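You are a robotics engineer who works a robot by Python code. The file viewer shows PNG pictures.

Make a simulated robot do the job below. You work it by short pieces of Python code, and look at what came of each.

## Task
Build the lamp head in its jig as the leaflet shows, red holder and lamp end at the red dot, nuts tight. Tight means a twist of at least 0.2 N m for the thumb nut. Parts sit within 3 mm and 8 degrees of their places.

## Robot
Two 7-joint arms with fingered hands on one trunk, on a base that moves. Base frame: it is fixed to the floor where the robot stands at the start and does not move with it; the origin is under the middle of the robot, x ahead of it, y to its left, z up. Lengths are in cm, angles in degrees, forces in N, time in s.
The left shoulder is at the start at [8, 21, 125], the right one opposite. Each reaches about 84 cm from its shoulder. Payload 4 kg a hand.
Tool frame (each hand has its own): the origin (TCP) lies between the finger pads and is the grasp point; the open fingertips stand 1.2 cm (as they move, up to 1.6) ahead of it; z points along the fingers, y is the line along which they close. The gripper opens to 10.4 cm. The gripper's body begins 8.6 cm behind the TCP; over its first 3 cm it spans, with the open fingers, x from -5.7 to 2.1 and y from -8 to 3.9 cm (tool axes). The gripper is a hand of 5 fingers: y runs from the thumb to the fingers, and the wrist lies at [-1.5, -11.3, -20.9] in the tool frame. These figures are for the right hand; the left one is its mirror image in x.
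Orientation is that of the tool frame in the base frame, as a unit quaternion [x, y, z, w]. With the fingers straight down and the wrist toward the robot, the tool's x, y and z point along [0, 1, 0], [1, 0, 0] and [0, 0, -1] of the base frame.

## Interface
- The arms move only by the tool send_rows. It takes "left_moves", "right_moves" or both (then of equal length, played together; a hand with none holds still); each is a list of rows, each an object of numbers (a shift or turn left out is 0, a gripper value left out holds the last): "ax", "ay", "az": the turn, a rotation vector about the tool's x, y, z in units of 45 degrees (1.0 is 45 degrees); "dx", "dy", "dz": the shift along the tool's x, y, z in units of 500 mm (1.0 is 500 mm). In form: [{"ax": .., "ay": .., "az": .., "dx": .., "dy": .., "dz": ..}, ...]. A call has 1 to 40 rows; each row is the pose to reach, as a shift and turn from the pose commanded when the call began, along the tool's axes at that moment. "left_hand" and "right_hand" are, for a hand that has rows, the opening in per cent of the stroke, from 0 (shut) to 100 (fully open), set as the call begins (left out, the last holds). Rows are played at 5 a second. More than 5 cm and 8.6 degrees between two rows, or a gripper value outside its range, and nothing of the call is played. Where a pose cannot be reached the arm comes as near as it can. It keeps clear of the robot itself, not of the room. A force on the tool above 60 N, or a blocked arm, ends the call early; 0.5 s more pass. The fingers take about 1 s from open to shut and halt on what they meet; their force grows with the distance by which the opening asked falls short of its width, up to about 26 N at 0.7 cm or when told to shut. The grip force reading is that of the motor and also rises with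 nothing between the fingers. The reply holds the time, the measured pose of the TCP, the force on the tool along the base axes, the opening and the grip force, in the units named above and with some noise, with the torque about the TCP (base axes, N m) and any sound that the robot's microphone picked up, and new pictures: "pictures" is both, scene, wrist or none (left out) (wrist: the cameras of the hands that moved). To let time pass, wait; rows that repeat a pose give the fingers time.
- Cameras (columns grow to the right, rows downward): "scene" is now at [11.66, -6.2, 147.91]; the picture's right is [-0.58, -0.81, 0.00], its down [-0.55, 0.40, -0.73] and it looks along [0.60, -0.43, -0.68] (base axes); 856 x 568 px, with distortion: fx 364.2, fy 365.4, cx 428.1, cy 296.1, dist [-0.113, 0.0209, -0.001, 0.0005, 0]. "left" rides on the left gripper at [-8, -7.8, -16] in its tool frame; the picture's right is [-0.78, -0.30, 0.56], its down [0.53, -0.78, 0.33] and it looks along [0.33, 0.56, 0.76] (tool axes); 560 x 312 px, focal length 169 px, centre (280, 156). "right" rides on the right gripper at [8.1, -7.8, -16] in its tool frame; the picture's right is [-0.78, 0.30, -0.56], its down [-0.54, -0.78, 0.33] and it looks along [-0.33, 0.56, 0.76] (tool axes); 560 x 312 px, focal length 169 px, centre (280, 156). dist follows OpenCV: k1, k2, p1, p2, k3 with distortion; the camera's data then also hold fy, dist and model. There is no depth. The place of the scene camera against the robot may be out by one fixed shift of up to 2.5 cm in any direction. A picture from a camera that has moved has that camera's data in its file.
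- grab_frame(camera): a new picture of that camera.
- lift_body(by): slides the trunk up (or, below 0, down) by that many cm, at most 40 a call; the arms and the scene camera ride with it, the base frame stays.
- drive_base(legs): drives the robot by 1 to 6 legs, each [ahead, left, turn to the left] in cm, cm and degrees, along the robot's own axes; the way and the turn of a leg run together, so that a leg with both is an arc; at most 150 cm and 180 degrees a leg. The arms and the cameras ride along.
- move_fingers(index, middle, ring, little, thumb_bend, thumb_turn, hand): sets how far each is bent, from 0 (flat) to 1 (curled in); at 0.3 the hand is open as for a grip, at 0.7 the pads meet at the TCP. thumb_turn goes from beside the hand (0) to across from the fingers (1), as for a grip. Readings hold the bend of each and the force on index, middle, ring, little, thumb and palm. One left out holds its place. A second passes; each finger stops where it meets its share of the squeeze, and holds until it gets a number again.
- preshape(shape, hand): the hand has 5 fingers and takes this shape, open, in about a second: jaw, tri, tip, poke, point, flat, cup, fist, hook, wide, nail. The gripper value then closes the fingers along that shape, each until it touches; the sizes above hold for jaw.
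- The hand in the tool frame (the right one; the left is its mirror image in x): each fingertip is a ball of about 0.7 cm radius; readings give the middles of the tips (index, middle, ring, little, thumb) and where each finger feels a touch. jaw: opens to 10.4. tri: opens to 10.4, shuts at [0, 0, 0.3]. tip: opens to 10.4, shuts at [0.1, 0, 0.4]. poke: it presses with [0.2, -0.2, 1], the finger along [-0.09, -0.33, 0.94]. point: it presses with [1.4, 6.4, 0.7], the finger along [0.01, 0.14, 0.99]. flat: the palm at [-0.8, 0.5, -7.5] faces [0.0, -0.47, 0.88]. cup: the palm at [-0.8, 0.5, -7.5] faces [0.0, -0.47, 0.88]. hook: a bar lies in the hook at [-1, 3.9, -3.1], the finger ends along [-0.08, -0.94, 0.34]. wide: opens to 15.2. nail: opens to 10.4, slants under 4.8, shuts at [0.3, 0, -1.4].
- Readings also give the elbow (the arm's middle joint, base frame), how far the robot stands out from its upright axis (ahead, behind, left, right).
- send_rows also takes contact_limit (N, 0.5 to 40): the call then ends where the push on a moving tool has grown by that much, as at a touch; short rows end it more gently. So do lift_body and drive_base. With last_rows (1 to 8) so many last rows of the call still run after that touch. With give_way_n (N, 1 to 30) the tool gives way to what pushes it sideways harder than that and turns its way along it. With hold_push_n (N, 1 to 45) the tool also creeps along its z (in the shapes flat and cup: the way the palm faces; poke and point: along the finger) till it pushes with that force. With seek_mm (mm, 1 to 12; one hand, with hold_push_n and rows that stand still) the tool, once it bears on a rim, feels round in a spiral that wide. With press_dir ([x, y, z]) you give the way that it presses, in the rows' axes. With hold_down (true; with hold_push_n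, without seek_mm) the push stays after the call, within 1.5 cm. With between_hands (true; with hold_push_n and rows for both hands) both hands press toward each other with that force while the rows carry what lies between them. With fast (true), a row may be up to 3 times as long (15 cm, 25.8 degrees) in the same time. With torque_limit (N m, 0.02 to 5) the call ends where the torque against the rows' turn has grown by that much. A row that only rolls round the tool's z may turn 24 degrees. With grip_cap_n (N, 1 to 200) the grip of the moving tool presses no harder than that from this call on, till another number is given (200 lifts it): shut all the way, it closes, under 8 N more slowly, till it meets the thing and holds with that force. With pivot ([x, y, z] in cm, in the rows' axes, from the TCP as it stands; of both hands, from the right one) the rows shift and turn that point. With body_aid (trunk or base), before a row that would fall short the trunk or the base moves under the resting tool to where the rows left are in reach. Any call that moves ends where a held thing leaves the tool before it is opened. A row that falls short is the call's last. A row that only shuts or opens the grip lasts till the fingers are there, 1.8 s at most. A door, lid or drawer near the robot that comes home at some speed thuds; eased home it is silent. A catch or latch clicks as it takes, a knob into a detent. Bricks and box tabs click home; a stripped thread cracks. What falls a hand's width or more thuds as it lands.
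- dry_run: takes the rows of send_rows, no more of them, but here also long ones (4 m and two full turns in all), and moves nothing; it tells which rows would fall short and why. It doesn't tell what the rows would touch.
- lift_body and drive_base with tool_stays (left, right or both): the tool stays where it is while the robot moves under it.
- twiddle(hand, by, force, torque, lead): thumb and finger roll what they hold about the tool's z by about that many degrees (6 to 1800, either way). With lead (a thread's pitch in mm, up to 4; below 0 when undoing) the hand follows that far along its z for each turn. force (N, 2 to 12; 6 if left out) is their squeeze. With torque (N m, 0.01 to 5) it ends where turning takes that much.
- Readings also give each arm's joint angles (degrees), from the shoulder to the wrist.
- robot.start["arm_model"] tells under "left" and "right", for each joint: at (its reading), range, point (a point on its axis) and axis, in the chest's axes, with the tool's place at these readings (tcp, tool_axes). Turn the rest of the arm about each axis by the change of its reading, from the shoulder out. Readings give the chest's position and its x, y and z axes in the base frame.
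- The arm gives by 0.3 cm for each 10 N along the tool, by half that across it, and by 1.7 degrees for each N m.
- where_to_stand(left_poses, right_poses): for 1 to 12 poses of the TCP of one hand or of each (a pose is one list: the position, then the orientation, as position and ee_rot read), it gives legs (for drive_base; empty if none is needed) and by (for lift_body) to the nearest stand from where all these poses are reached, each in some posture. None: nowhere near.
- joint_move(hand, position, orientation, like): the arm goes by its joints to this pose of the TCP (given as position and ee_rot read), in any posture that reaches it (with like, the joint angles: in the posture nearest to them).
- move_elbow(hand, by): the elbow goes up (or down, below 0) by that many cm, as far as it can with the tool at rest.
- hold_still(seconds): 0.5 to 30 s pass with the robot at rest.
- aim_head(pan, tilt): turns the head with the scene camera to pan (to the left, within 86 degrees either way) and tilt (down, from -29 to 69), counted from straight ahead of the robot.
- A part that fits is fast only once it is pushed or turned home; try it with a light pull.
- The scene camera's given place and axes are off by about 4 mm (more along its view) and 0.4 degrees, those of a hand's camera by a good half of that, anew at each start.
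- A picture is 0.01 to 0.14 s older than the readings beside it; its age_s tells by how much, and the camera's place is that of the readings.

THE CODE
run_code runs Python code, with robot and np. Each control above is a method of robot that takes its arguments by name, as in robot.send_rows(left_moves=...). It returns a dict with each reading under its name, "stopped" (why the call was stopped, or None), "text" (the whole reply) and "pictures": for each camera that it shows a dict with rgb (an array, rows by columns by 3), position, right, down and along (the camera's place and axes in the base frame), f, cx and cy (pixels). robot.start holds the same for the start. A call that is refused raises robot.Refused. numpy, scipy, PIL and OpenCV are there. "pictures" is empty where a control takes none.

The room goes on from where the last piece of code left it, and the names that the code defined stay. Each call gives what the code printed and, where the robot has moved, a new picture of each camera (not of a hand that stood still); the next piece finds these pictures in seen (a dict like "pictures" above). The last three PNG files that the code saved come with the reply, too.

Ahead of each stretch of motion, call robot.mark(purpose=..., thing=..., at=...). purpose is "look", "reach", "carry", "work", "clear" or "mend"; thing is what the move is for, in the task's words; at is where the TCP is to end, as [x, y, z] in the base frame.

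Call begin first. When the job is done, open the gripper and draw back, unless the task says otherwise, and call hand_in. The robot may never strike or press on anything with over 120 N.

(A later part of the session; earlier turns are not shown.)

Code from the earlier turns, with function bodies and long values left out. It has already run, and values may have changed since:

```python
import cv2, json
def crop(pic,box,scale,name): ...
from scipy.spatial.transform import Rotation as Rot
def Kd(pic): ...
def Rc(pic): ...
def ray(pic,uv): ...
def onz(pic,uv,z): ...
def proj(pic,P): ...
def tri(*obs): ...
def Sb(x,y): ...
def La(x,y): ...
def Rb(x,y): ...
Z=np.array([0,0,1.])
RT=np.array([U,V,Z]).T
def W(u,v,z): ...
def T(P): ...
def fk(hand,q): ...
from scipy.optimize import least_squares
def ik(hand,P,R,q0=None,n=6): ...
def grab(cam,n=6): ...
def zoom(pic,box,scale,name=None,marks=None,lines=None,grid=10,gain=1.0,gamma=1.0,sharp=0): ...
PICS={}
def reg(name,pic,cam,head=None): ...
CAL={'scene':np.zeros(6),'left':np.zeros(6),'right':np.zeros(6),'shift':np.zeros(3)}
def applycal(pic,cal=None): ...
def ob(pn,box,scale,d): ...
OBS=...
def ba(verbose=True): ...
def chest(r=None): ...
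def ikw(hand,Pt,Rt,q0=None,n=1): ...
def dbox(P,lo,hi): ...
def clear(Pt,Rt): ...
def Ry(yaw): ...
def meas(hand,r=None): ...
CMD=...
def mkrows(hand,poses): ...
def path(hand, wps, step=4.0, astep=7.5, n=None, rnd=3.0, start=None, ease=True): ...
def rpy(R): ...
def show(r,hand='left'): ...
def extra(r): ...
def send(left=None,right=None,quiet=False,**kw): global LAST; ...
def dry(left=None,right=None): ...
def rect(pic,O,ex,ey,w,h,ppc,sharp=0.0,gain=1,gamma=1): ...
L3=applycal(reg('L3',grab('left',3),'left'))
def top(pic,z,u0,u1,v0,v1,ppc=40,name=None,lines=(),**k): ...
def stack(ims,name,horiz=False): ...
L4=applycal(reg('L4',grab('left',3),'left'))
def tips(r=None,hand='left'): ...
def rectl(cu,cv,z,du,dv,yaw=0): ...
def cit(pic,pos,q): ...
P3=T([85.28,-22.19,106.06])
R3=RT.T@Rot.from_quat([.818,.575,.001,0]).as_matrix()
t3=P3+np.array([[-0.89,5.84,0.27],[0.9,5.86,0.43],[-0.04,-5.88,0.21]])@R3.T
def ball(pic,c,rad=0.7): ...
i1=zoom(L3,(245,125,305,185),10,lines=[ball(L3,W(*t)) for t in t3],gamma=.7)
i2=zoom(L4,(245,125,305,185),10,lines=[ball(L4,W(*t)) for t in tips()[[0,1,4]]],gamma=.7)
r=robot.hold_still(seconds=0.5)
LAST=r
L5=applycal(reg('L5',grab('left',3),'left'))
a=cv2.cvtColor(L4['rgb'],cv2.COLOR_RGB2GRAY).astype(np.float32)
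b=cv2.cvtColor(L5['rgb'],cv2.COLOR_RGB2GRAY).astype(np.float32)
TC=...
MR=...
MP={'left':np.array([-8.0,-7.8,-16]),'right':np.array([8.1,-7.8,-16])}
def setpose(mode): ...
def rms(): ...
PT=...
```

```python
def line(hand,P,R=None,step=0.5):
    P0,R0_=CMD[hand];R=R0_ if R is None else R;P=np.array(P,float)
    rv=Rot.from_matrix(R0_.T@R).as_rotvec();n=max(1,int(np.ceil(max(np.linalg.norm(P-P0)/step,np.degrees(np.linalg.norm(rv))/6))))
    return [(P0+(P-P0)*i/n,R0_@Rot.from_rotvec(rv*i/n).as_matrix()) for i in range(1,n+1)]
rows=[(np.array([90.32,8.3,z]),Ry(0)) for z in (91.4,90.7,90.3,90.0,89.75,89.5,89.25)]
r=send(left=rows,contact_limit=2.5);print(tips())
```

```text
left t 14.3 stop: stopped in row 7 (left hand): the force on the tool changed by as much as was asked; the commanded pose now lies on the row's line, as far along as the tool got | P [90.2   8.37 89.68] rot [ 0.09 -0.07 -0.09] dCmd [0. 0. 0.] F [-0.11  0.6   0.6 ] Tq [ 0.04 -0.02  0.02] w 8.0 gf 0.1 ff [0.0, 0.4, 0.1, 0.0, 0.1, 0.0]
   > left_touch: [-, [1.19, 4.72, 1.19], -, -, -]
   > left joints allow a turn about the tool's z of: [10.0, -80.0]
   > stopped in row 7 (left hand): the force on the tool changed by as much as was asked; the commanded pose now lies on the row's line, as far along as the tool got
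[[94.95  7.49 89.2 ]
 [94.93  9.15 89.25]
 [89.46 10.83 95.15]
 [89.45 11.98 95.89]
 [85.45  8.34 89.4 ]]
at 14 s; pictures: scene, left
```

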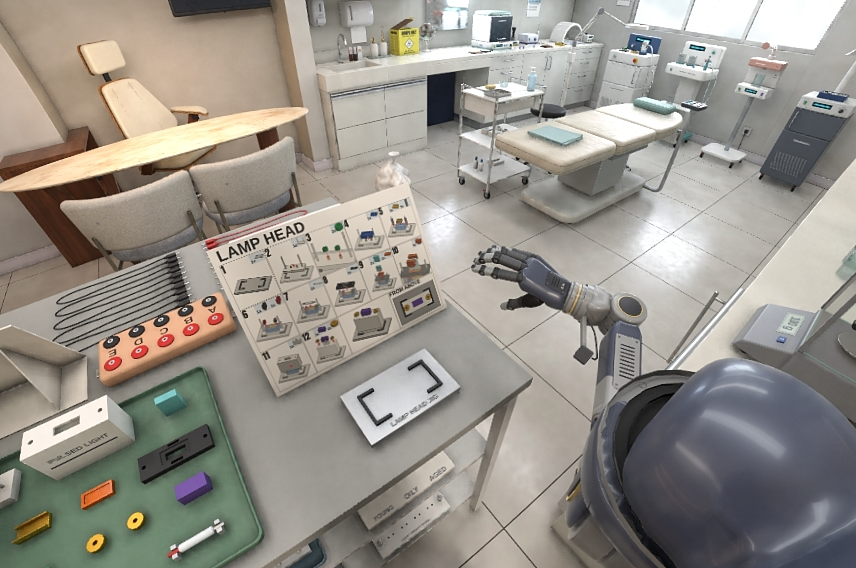

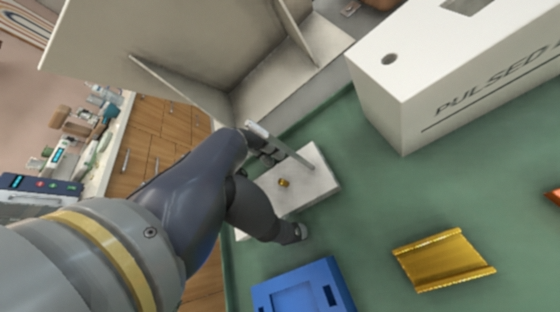

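```python
CMD['left']=(np.array([90.32,8.3,89.68]),Ry(0))
def send(left=None,right=None,quiet=False,**kw):
    global LAST
    a={};off={h:meas(h)[0]-CMD[h][0] for h in CMD}
    if left: a['left_moves']=mkrows('left',left)
    if right: a['right_moves']=mkrows('right',right)
    r=robot.send_rows(**a,**kw);LAST=r
    for h,ps in (('left',left),('right',right)):
        if not ps: continue
        Pm,Rm=meas(h,r)
        if r['stopped'] and 'last_rows' not in kw:
            seq=[CMD[h]]+list(ps);best=None
            for (A,Ra),(B,Rb_) in zip(seq[:-1],seq[1:]):
                d=np.array(B)-A;t=np.clip((Pm-A)@d/(d@d+1e-9),0,1);Q=A+t*d;e=np.linalg.norm(Q-Pm)
                if best is None or e<=best[0]+1e-6: best=(e,Q,Ra@Rot.from_rotvec(Rot.from_matrix(Ra.T@Rb_).as_rotvec()*t).as_matrix())
            CMD[h]=(best[1],best[2] if 'torque_limit' not in kw else Rm)
        else: CMD[h]=(np.array(ps[-1][0],float),ps[-1][1])
        if 'hold_push_n' in kw or 'last_rows' in kw:
            P=CMD[h][0].copy();P[2]=Pm[2];CMD[h]=(P,CMD[h][1])
        if 'seek_mm' in kw: CMD[h]=(Pm-np.r_[off[h][:2],0],CMD[h][1])
        if 'give_way_n' in kw: CMD[h]=(Pm,Rm)
        if not quiet: show(r,h)
    if not quiet: extra(r)
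    return r
def shot(name,cam='left',n=3):
    pic=reg(name,grab(cam,n),cam,-20.5)
    if cam!='scene':
        pic['given']=pic['raw']['position'].copy();pic['tcp']=np.array(LAST[cam+'_position'],float)
        pic['Rt']=Rc(pic['raw'])@MR[cam].T
        pic['raw']['position']=pic['tcp']+pic['Rt']@MP[cam]
        pic['tips']=np.array(LAST[cam+'_fingertips'])
    return applycal(pic)
def here(dz=0,n=1,hand='left'): return [(CMD[hand][0]+[0,0,dz],CMD[hand][1])]*n
r=send(left=here(0.06),left_hand=0,grip_cap_n=16);print(r['left_fingertips'])
L6=shot('L6')
robot.mark(purpose='carry',thing='base plate with rods',at=list(W(68,-64.3,90.6)))
r=send(left=[(CMD['left'][0]+[0,0,d],Ry(0)) for d in (0.6,1.8,3.5,5)]);print(r['left_fingertips'])
L7=shot('L7')
stack([zoom(L6,(220,110,360,260),5),zoom(L7,(220,110,360,260),5)],'a.png',True)
```

```text
left t 15.8 stop: None | P [90.22  8.35 89.71] rot [-0.07 -0.09 -0.09] dCmd [-0.1   0.05 -0.03] F [-0.5  -0.07  1.  ] Tq [-0.02 -0.04 -0.07] w 5.46 gf 16.0 ff [2.3, 2.9, 0.0, 0.0, 4.7, 0.0]
   > left_touch: [[-1.01, 2.98, 0.65], [0.91, 2.93, 0.49], -, -, [-0.02, -2.98, 0.29]]
   > left joints allow a turn about the tool's z of: [10.0, -80.0]
[[-0.88, 3.4, 0.4], [0.86, 3.38, 0.4], [2.55, -0.65, -5.56], [3.53, -0.82, -6.33], [-0.02, -3.61, 0.31]]
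left t 17.1 stop: None | P [90.31  8.32 94.64] rot [-0.07 -0.09 -0.09] dCmd [-0.01  0.02 -0.1 ] F [-0.82 -0.08 -1.6 ] Tq [-0.03 -0.   -0.04] w 5.08 gf 16.3 ff [8.2, 7.5, 0.0, 0.0, 15.6, 0.1]
   > left_touch: [[-0.91, 2.89, 0.35], [0.84, 2.93, 0.43], -, -, [0.02, -2.92, 0.36]]
   > left joints allow a turn about the tool's z of: [20.0, -80.0]
[[-0.9, 3.29, 0.44], [0.83, 3.31, 0.43], [2.48, -0.6, -6.51], [3.74, -0.53, -6.95], [0.06, -3.38, 0.3]]
at 17 s; pictures: scene, left, a.png
```

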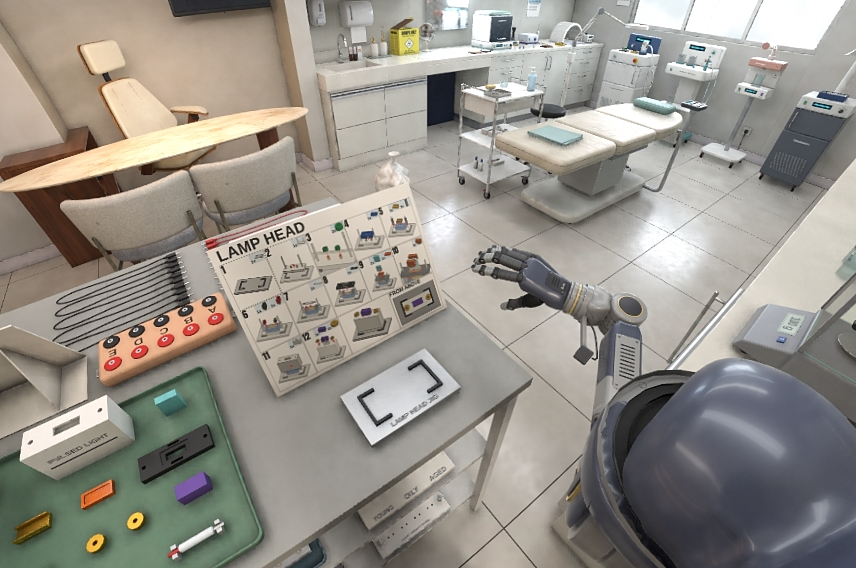

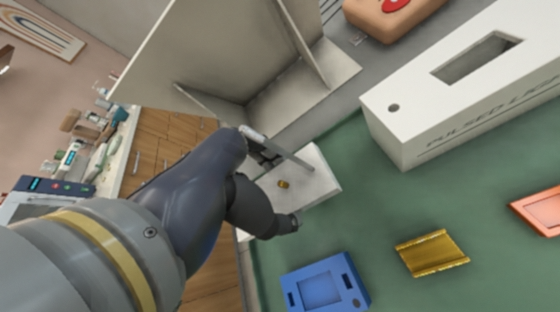

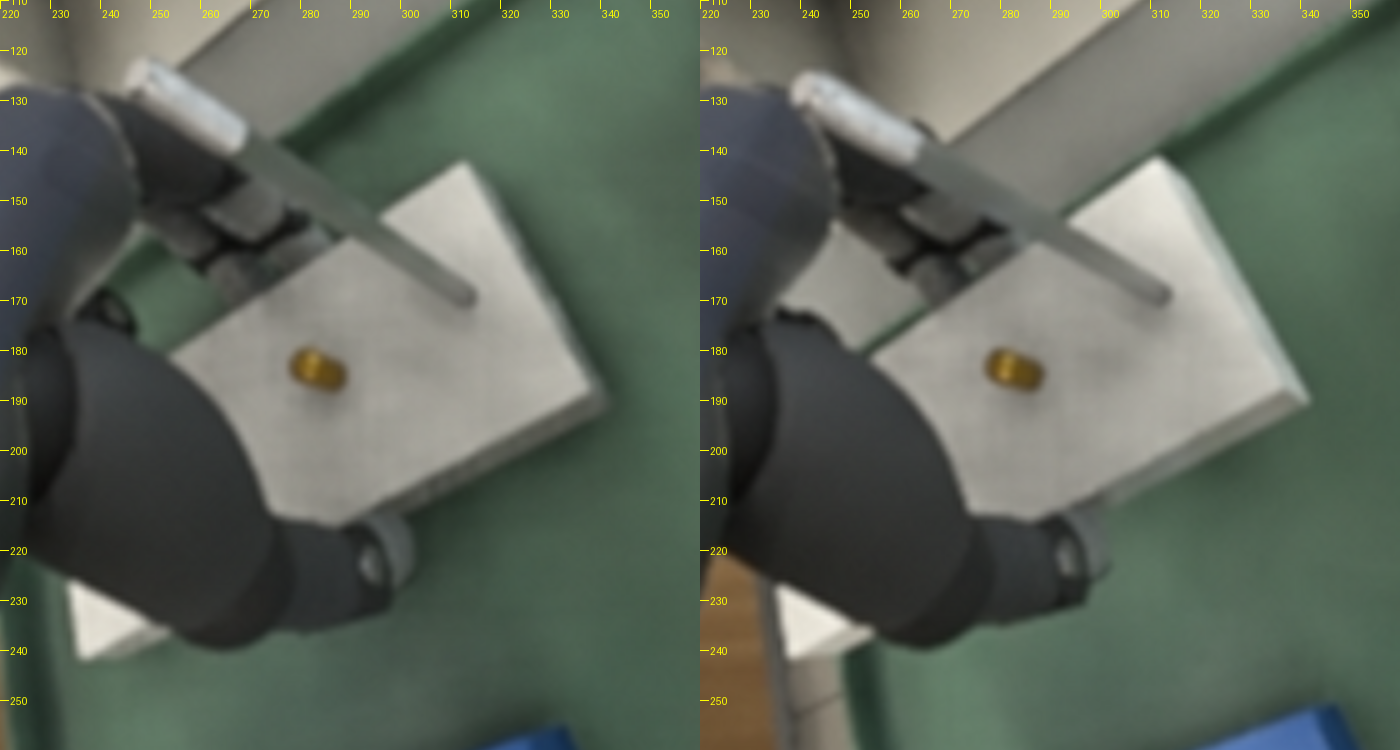

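```python
Rl=Rot.from_euler('x',1.7,degrees=True).as_matrix()@Ry(0)
pl=path('left',[((80,6,100),None),((69,-35,100),None),((68.0,-64.2,95),Rl),((68.0,-64.2,92.2),Rl)],step=4.2,rnd=4)
print(len(pl));d=robot.dry_run(left_moves=mkrows('left',pl))['text'];print(d)
if d.startswith('every row'):
    r=send(left=pl);print(r['left_joint angles'],r['left_elbow'],r['chest position'])
    L8=shot('L8');R8=shot('R8','right');S8=shot('S8','scene');print(cit({'raw':{**L8['raw'],'position':L8['given']}},r['left_position'],r['left_ee_rot']))
    zoom(L8,(215,110,385,280),7,'a.png');zoom(R8,(0,40,190,215),6,'b.png')
```

```text
22
every row is in reach
left fingertips at the last pose, as now bent (base frame): [[45.1, -85.2, 91.6], [45.7, -83.5, 91.7], [42.5, -80.9, 98.6], [43.0, -79.8, 99.2], [39.1, -82.1, 91.8]]
left t 22.6 stop: None | P [ 67.67 -64.07  92.17] rot [ 1.4  -0.    0.07] dCmd [-0.33  0.13 -0.03] F [ 0.4   0.36 -1.6 ] Tq [-0.02 -0.01 -0.01] w 5.0 gf 15.9 ff [7.1, 8.4, 0.0, 0.0, 15.4, 0.1]
   > left_touch: [[-0.87, 2.91, 0.42], [0.91, 2.91, 0.38], -, -, [-0.02, -2.98, 0.3]]
   > left joints allow a turn about the tool's z of: [120.0, -40.0]
[-34.4, 65.8, -69.5, 51.8, 21.7, -86.4, 83.3] [39.45, -49.06, 112.22] [7.79, -45.37, 125.14]
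(array([ -8.13,  -7.71, -16.  ]), array([ -38.65,  -38.47, -143.59]))
at 23 s; pictures: scene, left, a.png, b.png
```

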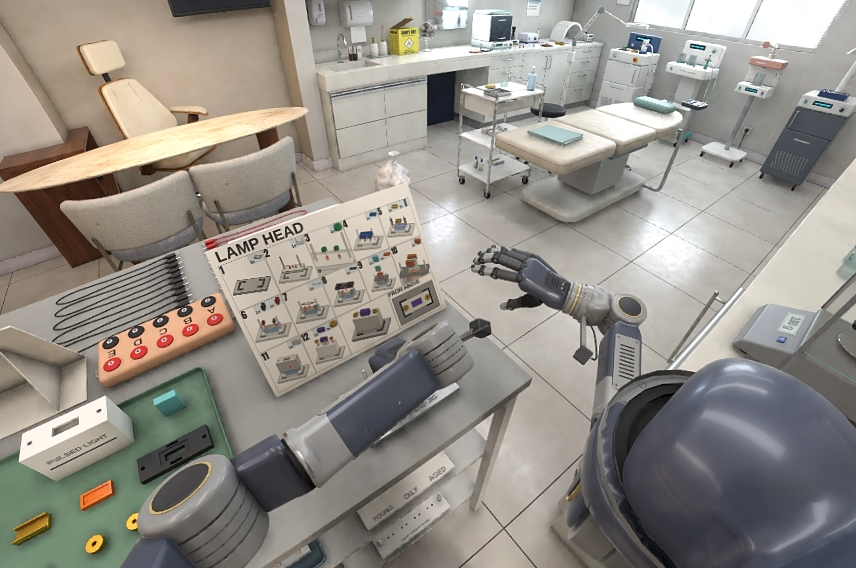

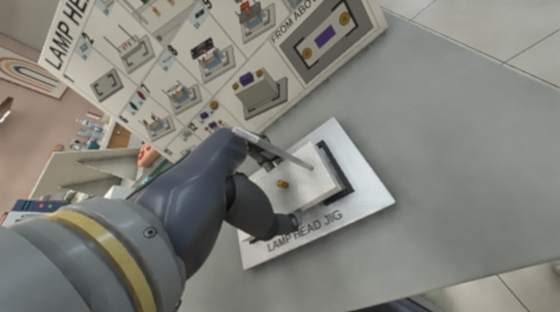

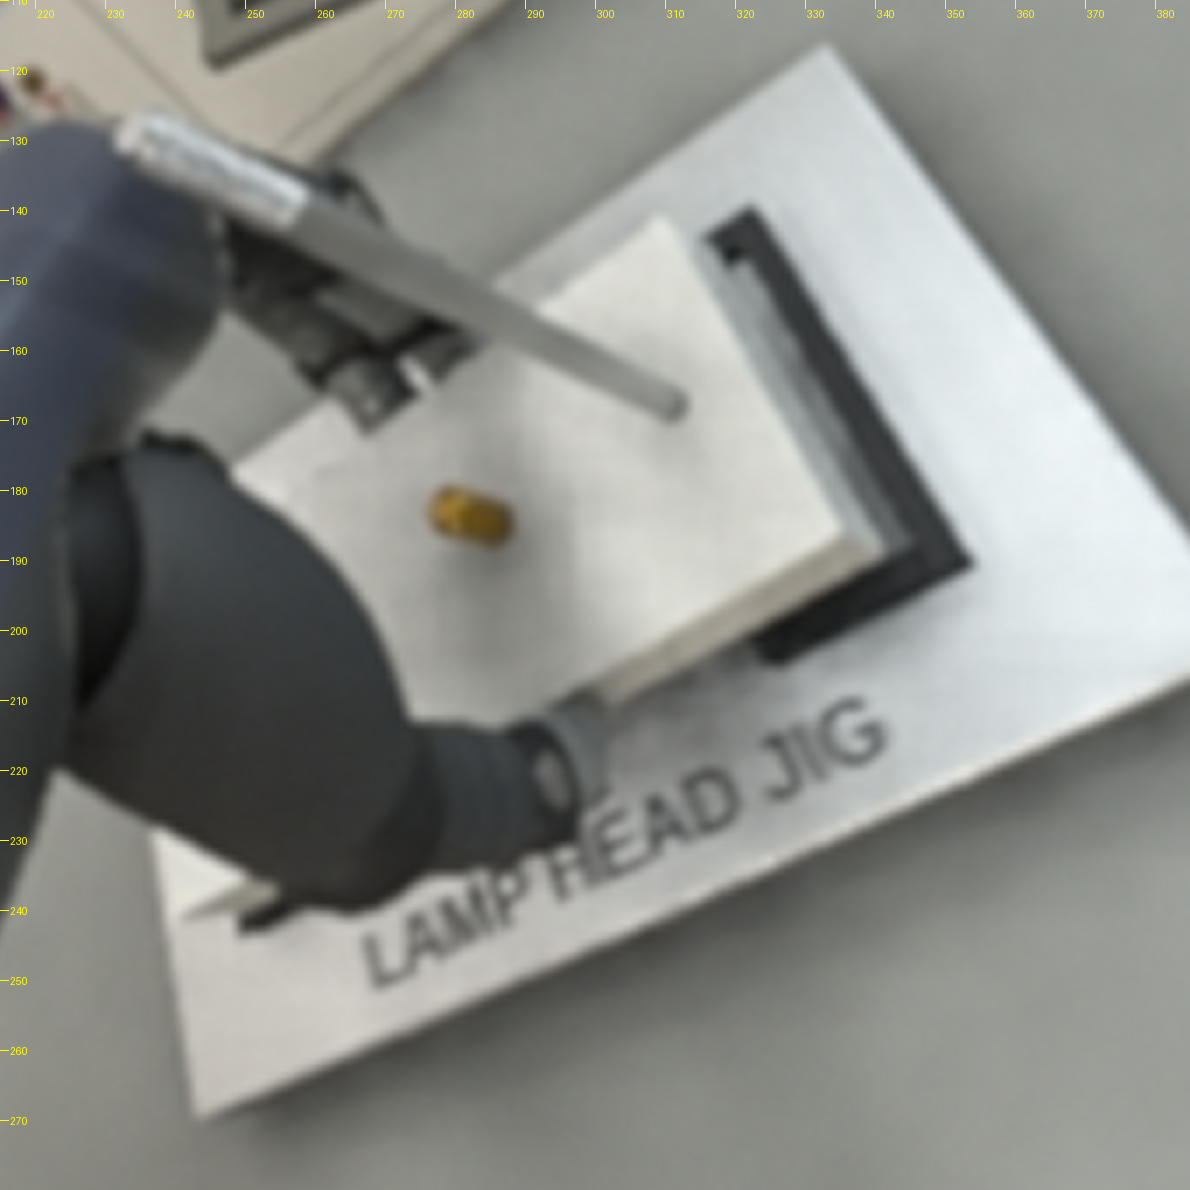

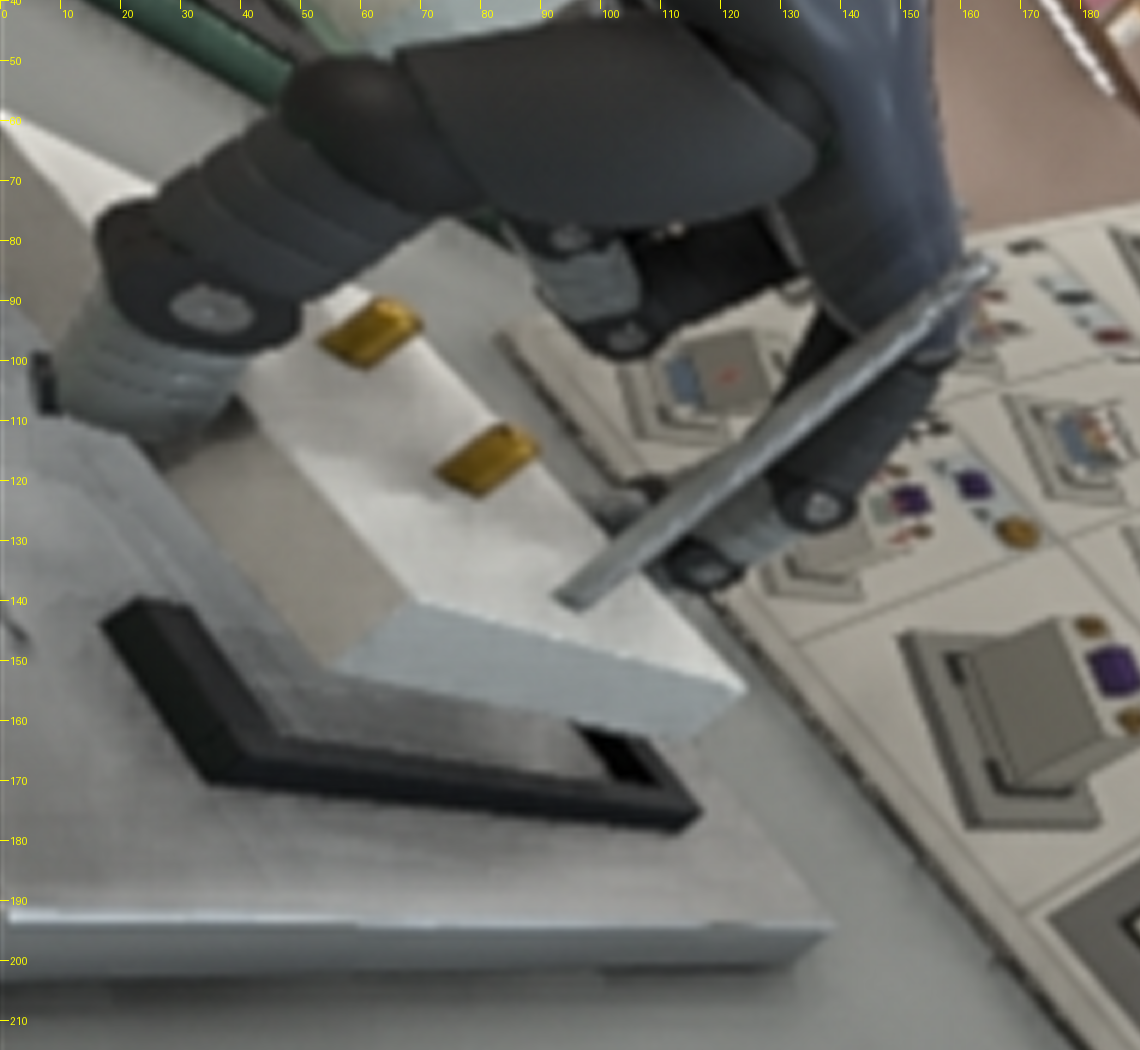

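```python
def projc(pic,Pt,c):
    # Pt in table frame, c: 6 camera corrections (table frame shift cm, rotation deg about the camera)
    R=Rot.from_rotvec(c[3:],degrees=True).as_matrix()@RT.T@Rc(pic);q=(np.atleast_2d(Pt)-(T(pic['position'])+c[:3]))@R
    K,d=Kd(pic);x=q[:,0]/q[:,2];y=q[:,1]/q[:,2];r2=x*x+y*y;k=1+d[0]*r2+d[1]*r2*r2
    return np.c_[(x*k+2*d[2]*x*y+d[3]*(r2+2*x*x))*K[0,0]+K[0,2],(y*k+d[2]*(r2+2*y*y)+2*d[3]*x*y)*K[1,1]+K[1,2]]
def pose(p,x): return np.array(p[:3])+Rot.from_rotvec(p[3:],degrees=True).apply(np.array(x,float))
def px(box,s,X,Y): return np.array([box[0]+X/s,box[1]+Y/s])
def fit(par,obs,st=0.25,sr=0.3,spx=0.35,verbose=True,camprior=None):
    # par: name->(value,sigma); obs: (picname, f(P)->point or (pointA,pointB) for a line, uv)
    par={k:(np.atleast_1d(np.array(v,float)),np.ones(np.size(v))*np.array(s,float)) for k,(v,s) in par.items()}
    for pn in sorted({o[0] for o in obs}):
        par['@'+pn]=(camprior or {}).get(pn,(np.zeros(6),np.array([st]*3+[sr]*3)))
    keys=list(par);x0=np.concatenate([par[k][0] for k in keys]);sg=np.concatenate([par[k][1] for k in keys]);cut=np.cumsum([len(par[k][0]) for k in keys])[:-1]
    def un(x): return {k:(v if len(v)>1 else v[0]) for k,v in zip(keys,np.split(x,cut))}
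    def resid(P):
        out=[]
        for pn,fn,uv in obs:
            X=fn(P);q=projc(PICS[pn],np.array(X,float),P['@'+pn])
            if len(q)==1: out.append(q[0]-uv)
            else:
                d=q[1]-q[0];n=np.array([-d[1],d[0]])/np.linalg.norm(d);out.append((q[0]-np.atleast_2d(uv))@n)
        return out
    def f(y): return np.r_[y,np.concatenate(resid(un(x0+y*sg)))/spx]
    r=least_squares(f,np.zeros(len(x0)),loss='soft_l1',f_scale=2.5);P=un(x0+r.x*sg)
    sd=un(np.sqrt(np.diag(np.linalg.inv(r.jac.T@r.jac)))*sg)
    if verbose:
        for k in keys: print(k,np.round(P[k],2),'+-',np.round(sd[k],2))
        print('res',[(o[0],round(float(np.sqrt(np.mean(e**2))),1)) for o,e in zip(obs,resid(P))])
    return P
def fixed(pn,P):
    pic=dict(PICS[pn]);c=P['@'+pn];R=RT@Rot.from_rotvec(c[3:],degrees=True).as_matrix()@RT.T@Rc(pic)
    pic['position']=pic['position']+RT@c[:3];pic['right'],pic['down'],pic['along']=R.T;return pic
for k in ('left','right'): CAL[k]=np.zeros(6)
CAL['scene']=np.array([-0.11,-0.04,-0.22,-0.07,-0.02,0.14]);CAL['shift']=np.array([0.22,1.23,1.14])
for pic in PICS.values(): applycal(pic)
JZ=89.4
J=lambda P,x: pose([68.0,-62.7,JZ,0,0,P['jyaw']],x)
def brk(sa,sb,outer,topf): return lambda P:J(P,[sa*(P['ia']+outer*P['th']),sb*(P['ib']+outer*P['th']),P['h']*topf])
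def arm(sa,sb,outer,topf): return lambda P:J(P,[sa*(P['ia']+outer*P['th']),sb*P['ab'],P['h']*topf])
def plate(sa,sb,z=0): return lambda P:J(P,[sa*6,sb*10,z*P['pt']])
def base(sa,sb,topf): return lambda P:pose(P['B'],[sa*P['ba'],sb*P['bb'],topf*P['bh']])
a=lambda X,Y:px((215,110),7,X,Y);b=lambda X,Y:px((0,40),6,X,Y);c2=lambda X,Y:px((0,65),8,X,Y);l1=lambda X,Y:px((365,135),7,X,Y);r1=lambda X,Y:px((55,70),8,X,Y);s1=lambda X,Y:px((335,340),8,X,Y)
jobs=[('L8',plate(1,-1),a(827,42)),('L8',plate(-1,1),a(197,1118)),('L8',brk(1,-1,1,1),a(752,204)),('L8',brk(-1,-1,1,1),a(974,561)),('L8',brk(-1,-1,0,1),a(914,546)),('L8',arm(-1,-1,1,0),a(778,666)),
('R8',plate(1,-1),b(833,929)),('R8',plate(1,-1,-1),b(780,965)),('R8',brk(-1,-1,1,0),b(207,781)),('R8',brk(1,-1,1,1),b(703,810)),('R8',brk(1,-1,1,0),b(680,831)),('R8',brk(-1,-1,0,1),b(283,734)),('R8',arm(-1,-1,1,0),b(101,622)),('R8',arm(-1,-1,1,1),b(145,596)),('R8',arm(-1,-1,0,1),b(192,607)),
('R2',plate(1,-1),c2(1113,1043)),('R2',plate(1,-1,-1),c2(1050,1089)),('R2',brk(-1,-1,1,0),c2(276,848)),('R2',brk(1,-1,1,1),c2(939,885)),('R2',brk(1,-1,1,0),c2(908,914)),('R2',brk(-1,-1,0,1),c2(381,786)),('R2',arm(-1,-1,1,0),c2(137,637)),('R2',arm(-1,-1,1,1),c2(195,598)),('R2',arm(-1,-1,0,1),c2(260,613)),('R2',arm(1,-1,0,0),c2(760,761)),('R2',arm(1,1,1,1),c2(575,418)),('R2',brk(1,1,0,0),c2(421,317)),('R2',brk(1,1,1,1),c2(485,291)),
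('L1',plate(1,1),l1(39,378)),('L1',plate(1,-1),l1(666,56)),('L1',plate(-1,-1),l1(1102,408)),('L1',plate(-1,1),l1(286,728)),('L1',brk(1,1,1,1),l1(157,401)),('L1',brk(1,-1,1,1),l1(650,160)),('L1',brk(-1,-1,1,1),l1(893,370)),
('S1',plate(1,1),s1(26,451)),('S1',plate(1,-1),s1(706,58)),('S1',plate(-1,-1),s1(998,372)),('S1',plate(-1,1),s1(281,843)),('S1',brk(1,1,1,1),s1(163,451)),('S1',brk(1,-1,1,1),s1(678,148)),('S1',brk(-1,-1,1,1),s1(852,340))]
bobs=[('L8',base(1,-1,1),a(660,213)),('L8',base(-1,-1,1),a(842,530)),('L8',base(-1,-1,0),a(885,556)),('L8',base(-1,1,0),a(178,921)),('L8',lambda P:pose(P['B'],[0,-5.5,P['bh']]),a(671,403)),('L8',lambda P:pose(P['B'],[0,-5.5,P['rh']]),a(133,137)),('L8',lambda P:pose(P['B'],[0,-2,P['nh']]),a(452,510)),('L8',lambda P:pose(P['B'],[0,-2,P['bh']]),a(492,525)),
('R8',base(-1,-1,1),b(417,601)),('R8',base(-1,-1,0),b(327,669)),('R8',base(1,-1,1),b(747,689)),('R8',base(1,-1,0),b(678,742)),('R8',lambda P:pose(P['B'],[0,-5.5,P['bh']]),b(571,600)),('R8',lambda P:pose(P['B'],[0,-5.5,P['rh']]),b(988,262)),('R8',lambda P:pose(P['B'],[0,-2,P['bh']]),b(459,480)),('R8',lambda P:pose(P['B'],[0,-2,P['nh']]),b(519,437)),('R8',lambda P:pose(P['B'],[0,2,P['bh']]),b(343,353)),('R8',lambda P:pose(P['B'],[0,2,P['nh']]),b(404,310))]
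par={'jyaw':(0.3,.3),'ia':(3,.3),'ib':(6.9,.3),'th':(.5,.2),'h':(.6,.3),'ab':(4.4,.5),'pt':(1,.3),'B':([68,-62.7,91,0,0,0],[2,2,2,9,9,9]),'ba':(2.9,.1),'bb':(6.8,.1),'bh':(1.2,.3),'rh':(11,.5),'nh':(2.5,.3)}
P8=fit(par,jobs+bobs)
```

```text
jyaw 0.31 +- 0.14
ia 3.03 +- 0.02
ib 6.92 +- 0.03
th 0.53 +- 0.02
h 0.66 +- 0.02
ab 4.06 +- 0.03
pt 1.38 +- 0.04
B [ 67.62 -62.46  90.93  -1.98  -0.21   1.04] +- [0.03 0.04 0.05 0.26 0.3  0.23]
ba 2.9 +- 0.02
bb 6.88 +- 0.03
bh 1.56 +- 0.03
rh 11.41 +- 0.05
nh 2.81 +- 0.04
@L1 [-0.    0.05  0.18 -0.06  0.12 -0.19] +- [0.18 0.17 0.12 0.2  0.21 0.17]
@L8 [0.06 0.01 0.17 0.05 0.07 0.35] +- [0.08 0.07 0.07 0.19 0.22 0.16]
@R2 [-0.06 -0.02  0.06 -0.63 -0.23 -0.08] +- [0.09 0.09 0.09 0.15 0.18 0.16]
@R8 [-0.12 -0.15  0.   -0.36 -0.57 -0.02] +- [0.09 0.1  0.11 0.21 0.2  0.18]
@S1 [-0.15  0.07  0.25  0.    0.03 -0.03] +- [0.19 0.19 0.19 0.17 0.17 0.16]
res [('L8', 0.2), ('L8', 0.1), ('L8', 0.2), ('L8', 0.6), ('L8', 0.2), ('L8', 0.5), ('R8', 0.8), ('R8', 0.5), ('R8', 0.1), ('R8', 0.3), ('R8', 0.7), ('R8', 0.2), ('R8', 0.3), ('R8', 0.1), ('R8', 0.2), ('R2', 0.9), ('R2', 0.2), ('R2', 0.3), ('R2', 0.2), ('R2', 0.3), ('R2', 0.4), ('R2', 0.0), ('R2', 0.1), ('R2', 0.0), ('R2', 0.2), ('R2', 0.3), ('R2', 0.2), ('R2', 0.3), ('L1', 0.3), ('L1', 0.2), ('L1', 0.3), ('L1', 0.2), ('L1', 0.2), ('L1', 0.2), ('L1', 0.1), ('S1', 0.3), ('S1', 0.1), ('S1', 0.2), ('S1', 0.1), ('S1', 0.1), ('S1', 0.2), ('S1', 0.1), ('L8', 0.4), ('L8', 0.3), ('L8', 0.5), ('L8', 5.1), ('L8', 0.7), ('L8', 0.4), ('L8', 0.9), ('L8', 0.2), ('R8', 0.2), ('R8', 0.1), ('R8', 0.2), ('R8', 0.7), ('R8', 0.8), ('R8', 0.1), ('R8', 0.1), ('R8', 0.2), ('R8', 0.3), ('R8', 0.1)]
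at 23 s; pictures: none, as the robot has not moved
```

```python
bobs[3]=('L8',base(-1,1,1),a(178,921))
P8=fit(par,jobs+bobs)
def Wp(X): return np.array(X)@RT.T
def boxl(p,ha,hb,z0,z1,col=(255,0,255),ca=0,cb=0):
    c=[(1,1),(1,-1),(-1,-1),(-1,1),(1,1)];L=[]
    for z in {z0,z1}: L.append((Wp([pose(p,[ca+s*ha,cb+t*hb,z]) for s,t in c]),col))
    if z0!=z1:
        for s,t in c[:4]: L.append((Wp([pose(p,[ca+s*ha,cb+t*hb,z]) for z in(z0,z1)]),col))
    return L
def circ(p,ca,cb,z,rad,col=(255,0,255)): return (Wp([pose(p,[ca+rad*np.cos(t),cb+rad*np.sin(t),z]) for t in np.linspace(0,2*np.pi,33)]),col)
JP=[68,-62.7,JZ,0,0,P8['jyaw']]
Ls=boxl(P8['B'],P8['ba'],P8['bb'],0,P8['bh'])+boxl(JP,P8['ia'],P8['ib'],P8['h'],P8['h'],(0,255,255))+[circ(P8['B'],0,-5.5,P8['rh'],.25)]
zoom(fixed('L8',P8),(215,110,385,280),6,'a.png',lines=Ls);zoom(fixed('R8',P8),(0,40,190,215),6,'b.png',lines=Ls)
```

```text
jyaw 0.34 +- 0.14
ia 3.03 +- 0.02
ib 6.92 +- 0.03
th 0.53 +- 0.02
h 0.66 +- 0.02
ab 4.06 +- 0.03
pt 1.39 +- 0.04
B [ 67.6  -62.55  90.81  -2.73  -0.05   1.16] +- [0.03 0.04 0.05 0.24 0.31 0.21]
ba 2.9 +- 0.02
bb 6.79 +- 0.03
bh 1.61 +- 0.03
rh 11.44 +- 0.05
nh 2.89 +- 0.04
@L1 [-0.    0.05  0.18 -0.06  0.12 -0.17] +- [0.18 0.17 0.12 0.2  0.21 0.17]
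@L8 [-0.01 -0.01  0.19  0.1  -0.08  0.35] +- [0.08 0.07 0.07 0.19 0.22 0.16]
@R2 [-0.05 -0.03  0.05 -0.63 -0.25 -0.05] +- [0.09 0.09 0.09 0.15 0.18 0.16]
@R8 [-0.1  -0.04  0.11 -0.69 -0.48 -0.09] +- [0.09 0.1  0.11 0.22 0.19 0.18]
@S1 [-0.15  0.07  0.25 -0.    0.04 -0.01] +- [0.19 0.19 0.19 0.17 0.17 0.16]
res [('L8', 0.1), ('L8', 0.1), ('L8', 0.2), ('L8', 0.6), ('L8', 0.2), ('L8', 0.5), ('R8', 0.8), ('R8', 0.4), ('R8', 0.1), ('R8', 0.2), ('R8', 0.6), ('R8', 0.3), ('R8', 0.2), ('R8', 0.2), ('R8', 0.3), ('R2', 0.9), ('R2', 0.3), ('R2', 0.3), ('R2', 0.2), ('R2', 0.3), ('R2', 0.4), ('R2', 0.0), ('R2', 0.1), ('R2', 0.0), ('R2', 0.2), ('R2', 0.3), ('R2', 0.2), ('R2', 0.3), ('L1', 0.3), ('L1', 0.2), ('L1', 0.3), ('L1', 0.2), ('L1', 0.2), ('L1', 0.2), ('L1', 0.1), ('S1', 0.3), ('S1', 0.1), ('S1', 0.2), ('S1', 0.1), ('S1', 0.1), ('S1', 0.2), ('S1', 0.1), ('L8', 0.2), ('L8', 0.2), ('L8', 0.5), ('L8', 0.2), ('L8', 0.3), ('L8', 0.1), ('L8', 0.5), ('L8', 0.4), ('R8', 0.5), ('R8', 0.3), ('R8', 0.5), ('R8', 0.5), ('R8', 0.5), ('R8', 0.1), ('R8', 0.3), ('R8', 0.1), ('R8', 0.1), ('R8', 0.2)]
at 23 s; pictures: a.png, b.png
```

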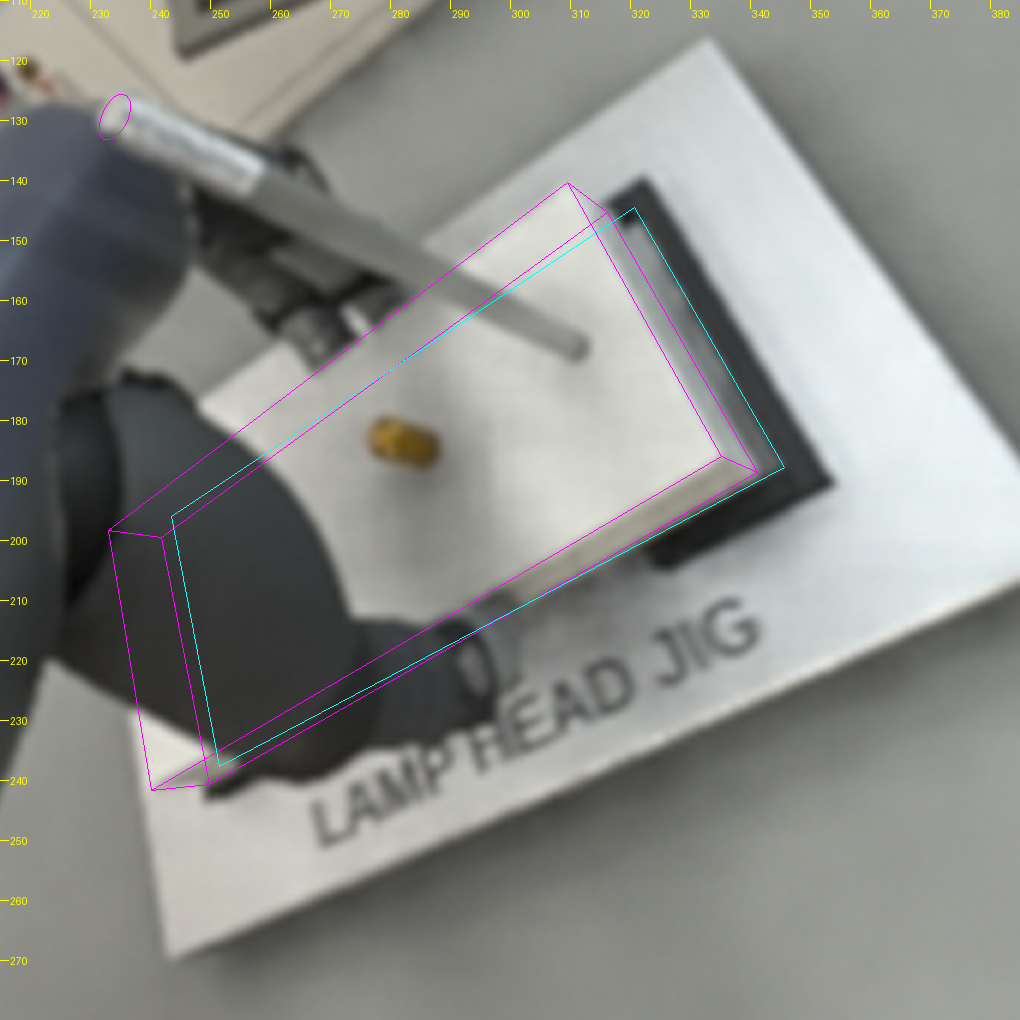

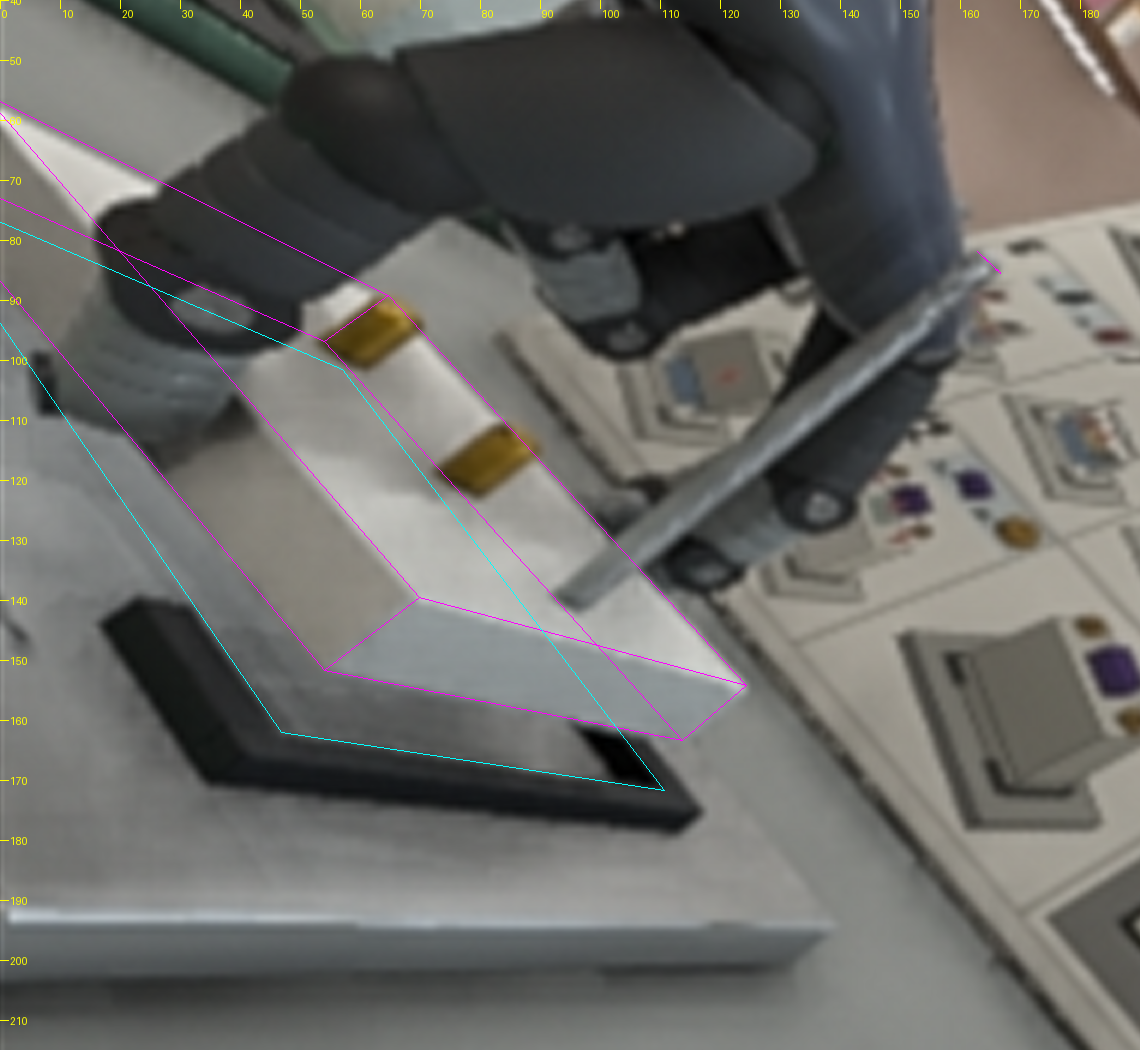

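```python
def corr(cur,tgt,pn=None,P=None):
    # command that brings the held part from pose cur to pose tgt
    Pm=meas('left')[0]+(P['@'+pn][:3] if pn else 0)
    dR=Rot.from_rotvec(tgt[3:],degrees=True).as_matrix()@Rot.from_rotvec(cur[3:],degrees=True).as_matrix().T
    new=np.array(tgt[:3])+dR@(Pm-np.array(cur[:3]))
    return CMD['left'][0]+new-Pm,dR@CMD['left'][1]
robot.mark(purpose='carry',thing='base plate with rods',at=list(W(68,-64.3,90.7)))
Pn,Rn=corr(P8['B'],[68,-62.7,JZ,0,0,0.34],'L8',P8);print(Pn,rpy(Rn),CMD['left'][0])
rows=[(Pn+[0,0,d],Rn) for d in (1.25,1.0,0.8,0.6,0.4,0.2,0.0,-0.2,-0.4)]
r=send(left=rows,contact_limit=4)
L9=shot('L9');R9=shot('R9','right')
BP=[68,-62.7,JZ,0,0,0.34]
def withc(pic,c):
    PICS['_t']=pic;return fixed('_t',{'@_t':c})
Ls=boxl(BP,2.9,6.8,0,1.6)
zoom(withc(L9,P8['@L8']),(215,110,385,280),6,'a.png',lines=Ls);zoom(withc(R9,P8['@R8']),(0,40,190,215),6,'b.png',lines=Ls)
```

```text
[ 68.38 -64.42  90.71] [ 4.43  0.05 -0.82] [ 68.  -64.2  92.2]
left t 24.3 stop: stopped in row 6 (left hand): the force on the tool changed by as much as was asked; the commanded pose now lies on the row's line, as far along as the tool got | P [ 68.13 -64.32  91.2 ] rot [ 4.29 -0.08 -0.92] dCmd [-0.25  0.1  -0.  ] F [ 0.91  0.12 -1.7 ] Tq [-0.04  0.02  0.04] w 5.01 gf 16.2 ff [7.1, 8.4, 0.1, 0.1, 15.5, 0.1]
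   > left_touch: [[-0.95, 2.94, 0.44], [0.87, 2.92, 0.42], -, -, [-0.05, -2.9, 0.37]]
   > left joints allow a turn about the tool's z of: [120.0, -30.0]
   > stopped in row 6 (left hand): the force on the tool changed by as much as was asked; the commanded pose now lies on the row's line, as far along as the tool got
at 24 s; pictures: scene, left, a.png, b.png
```

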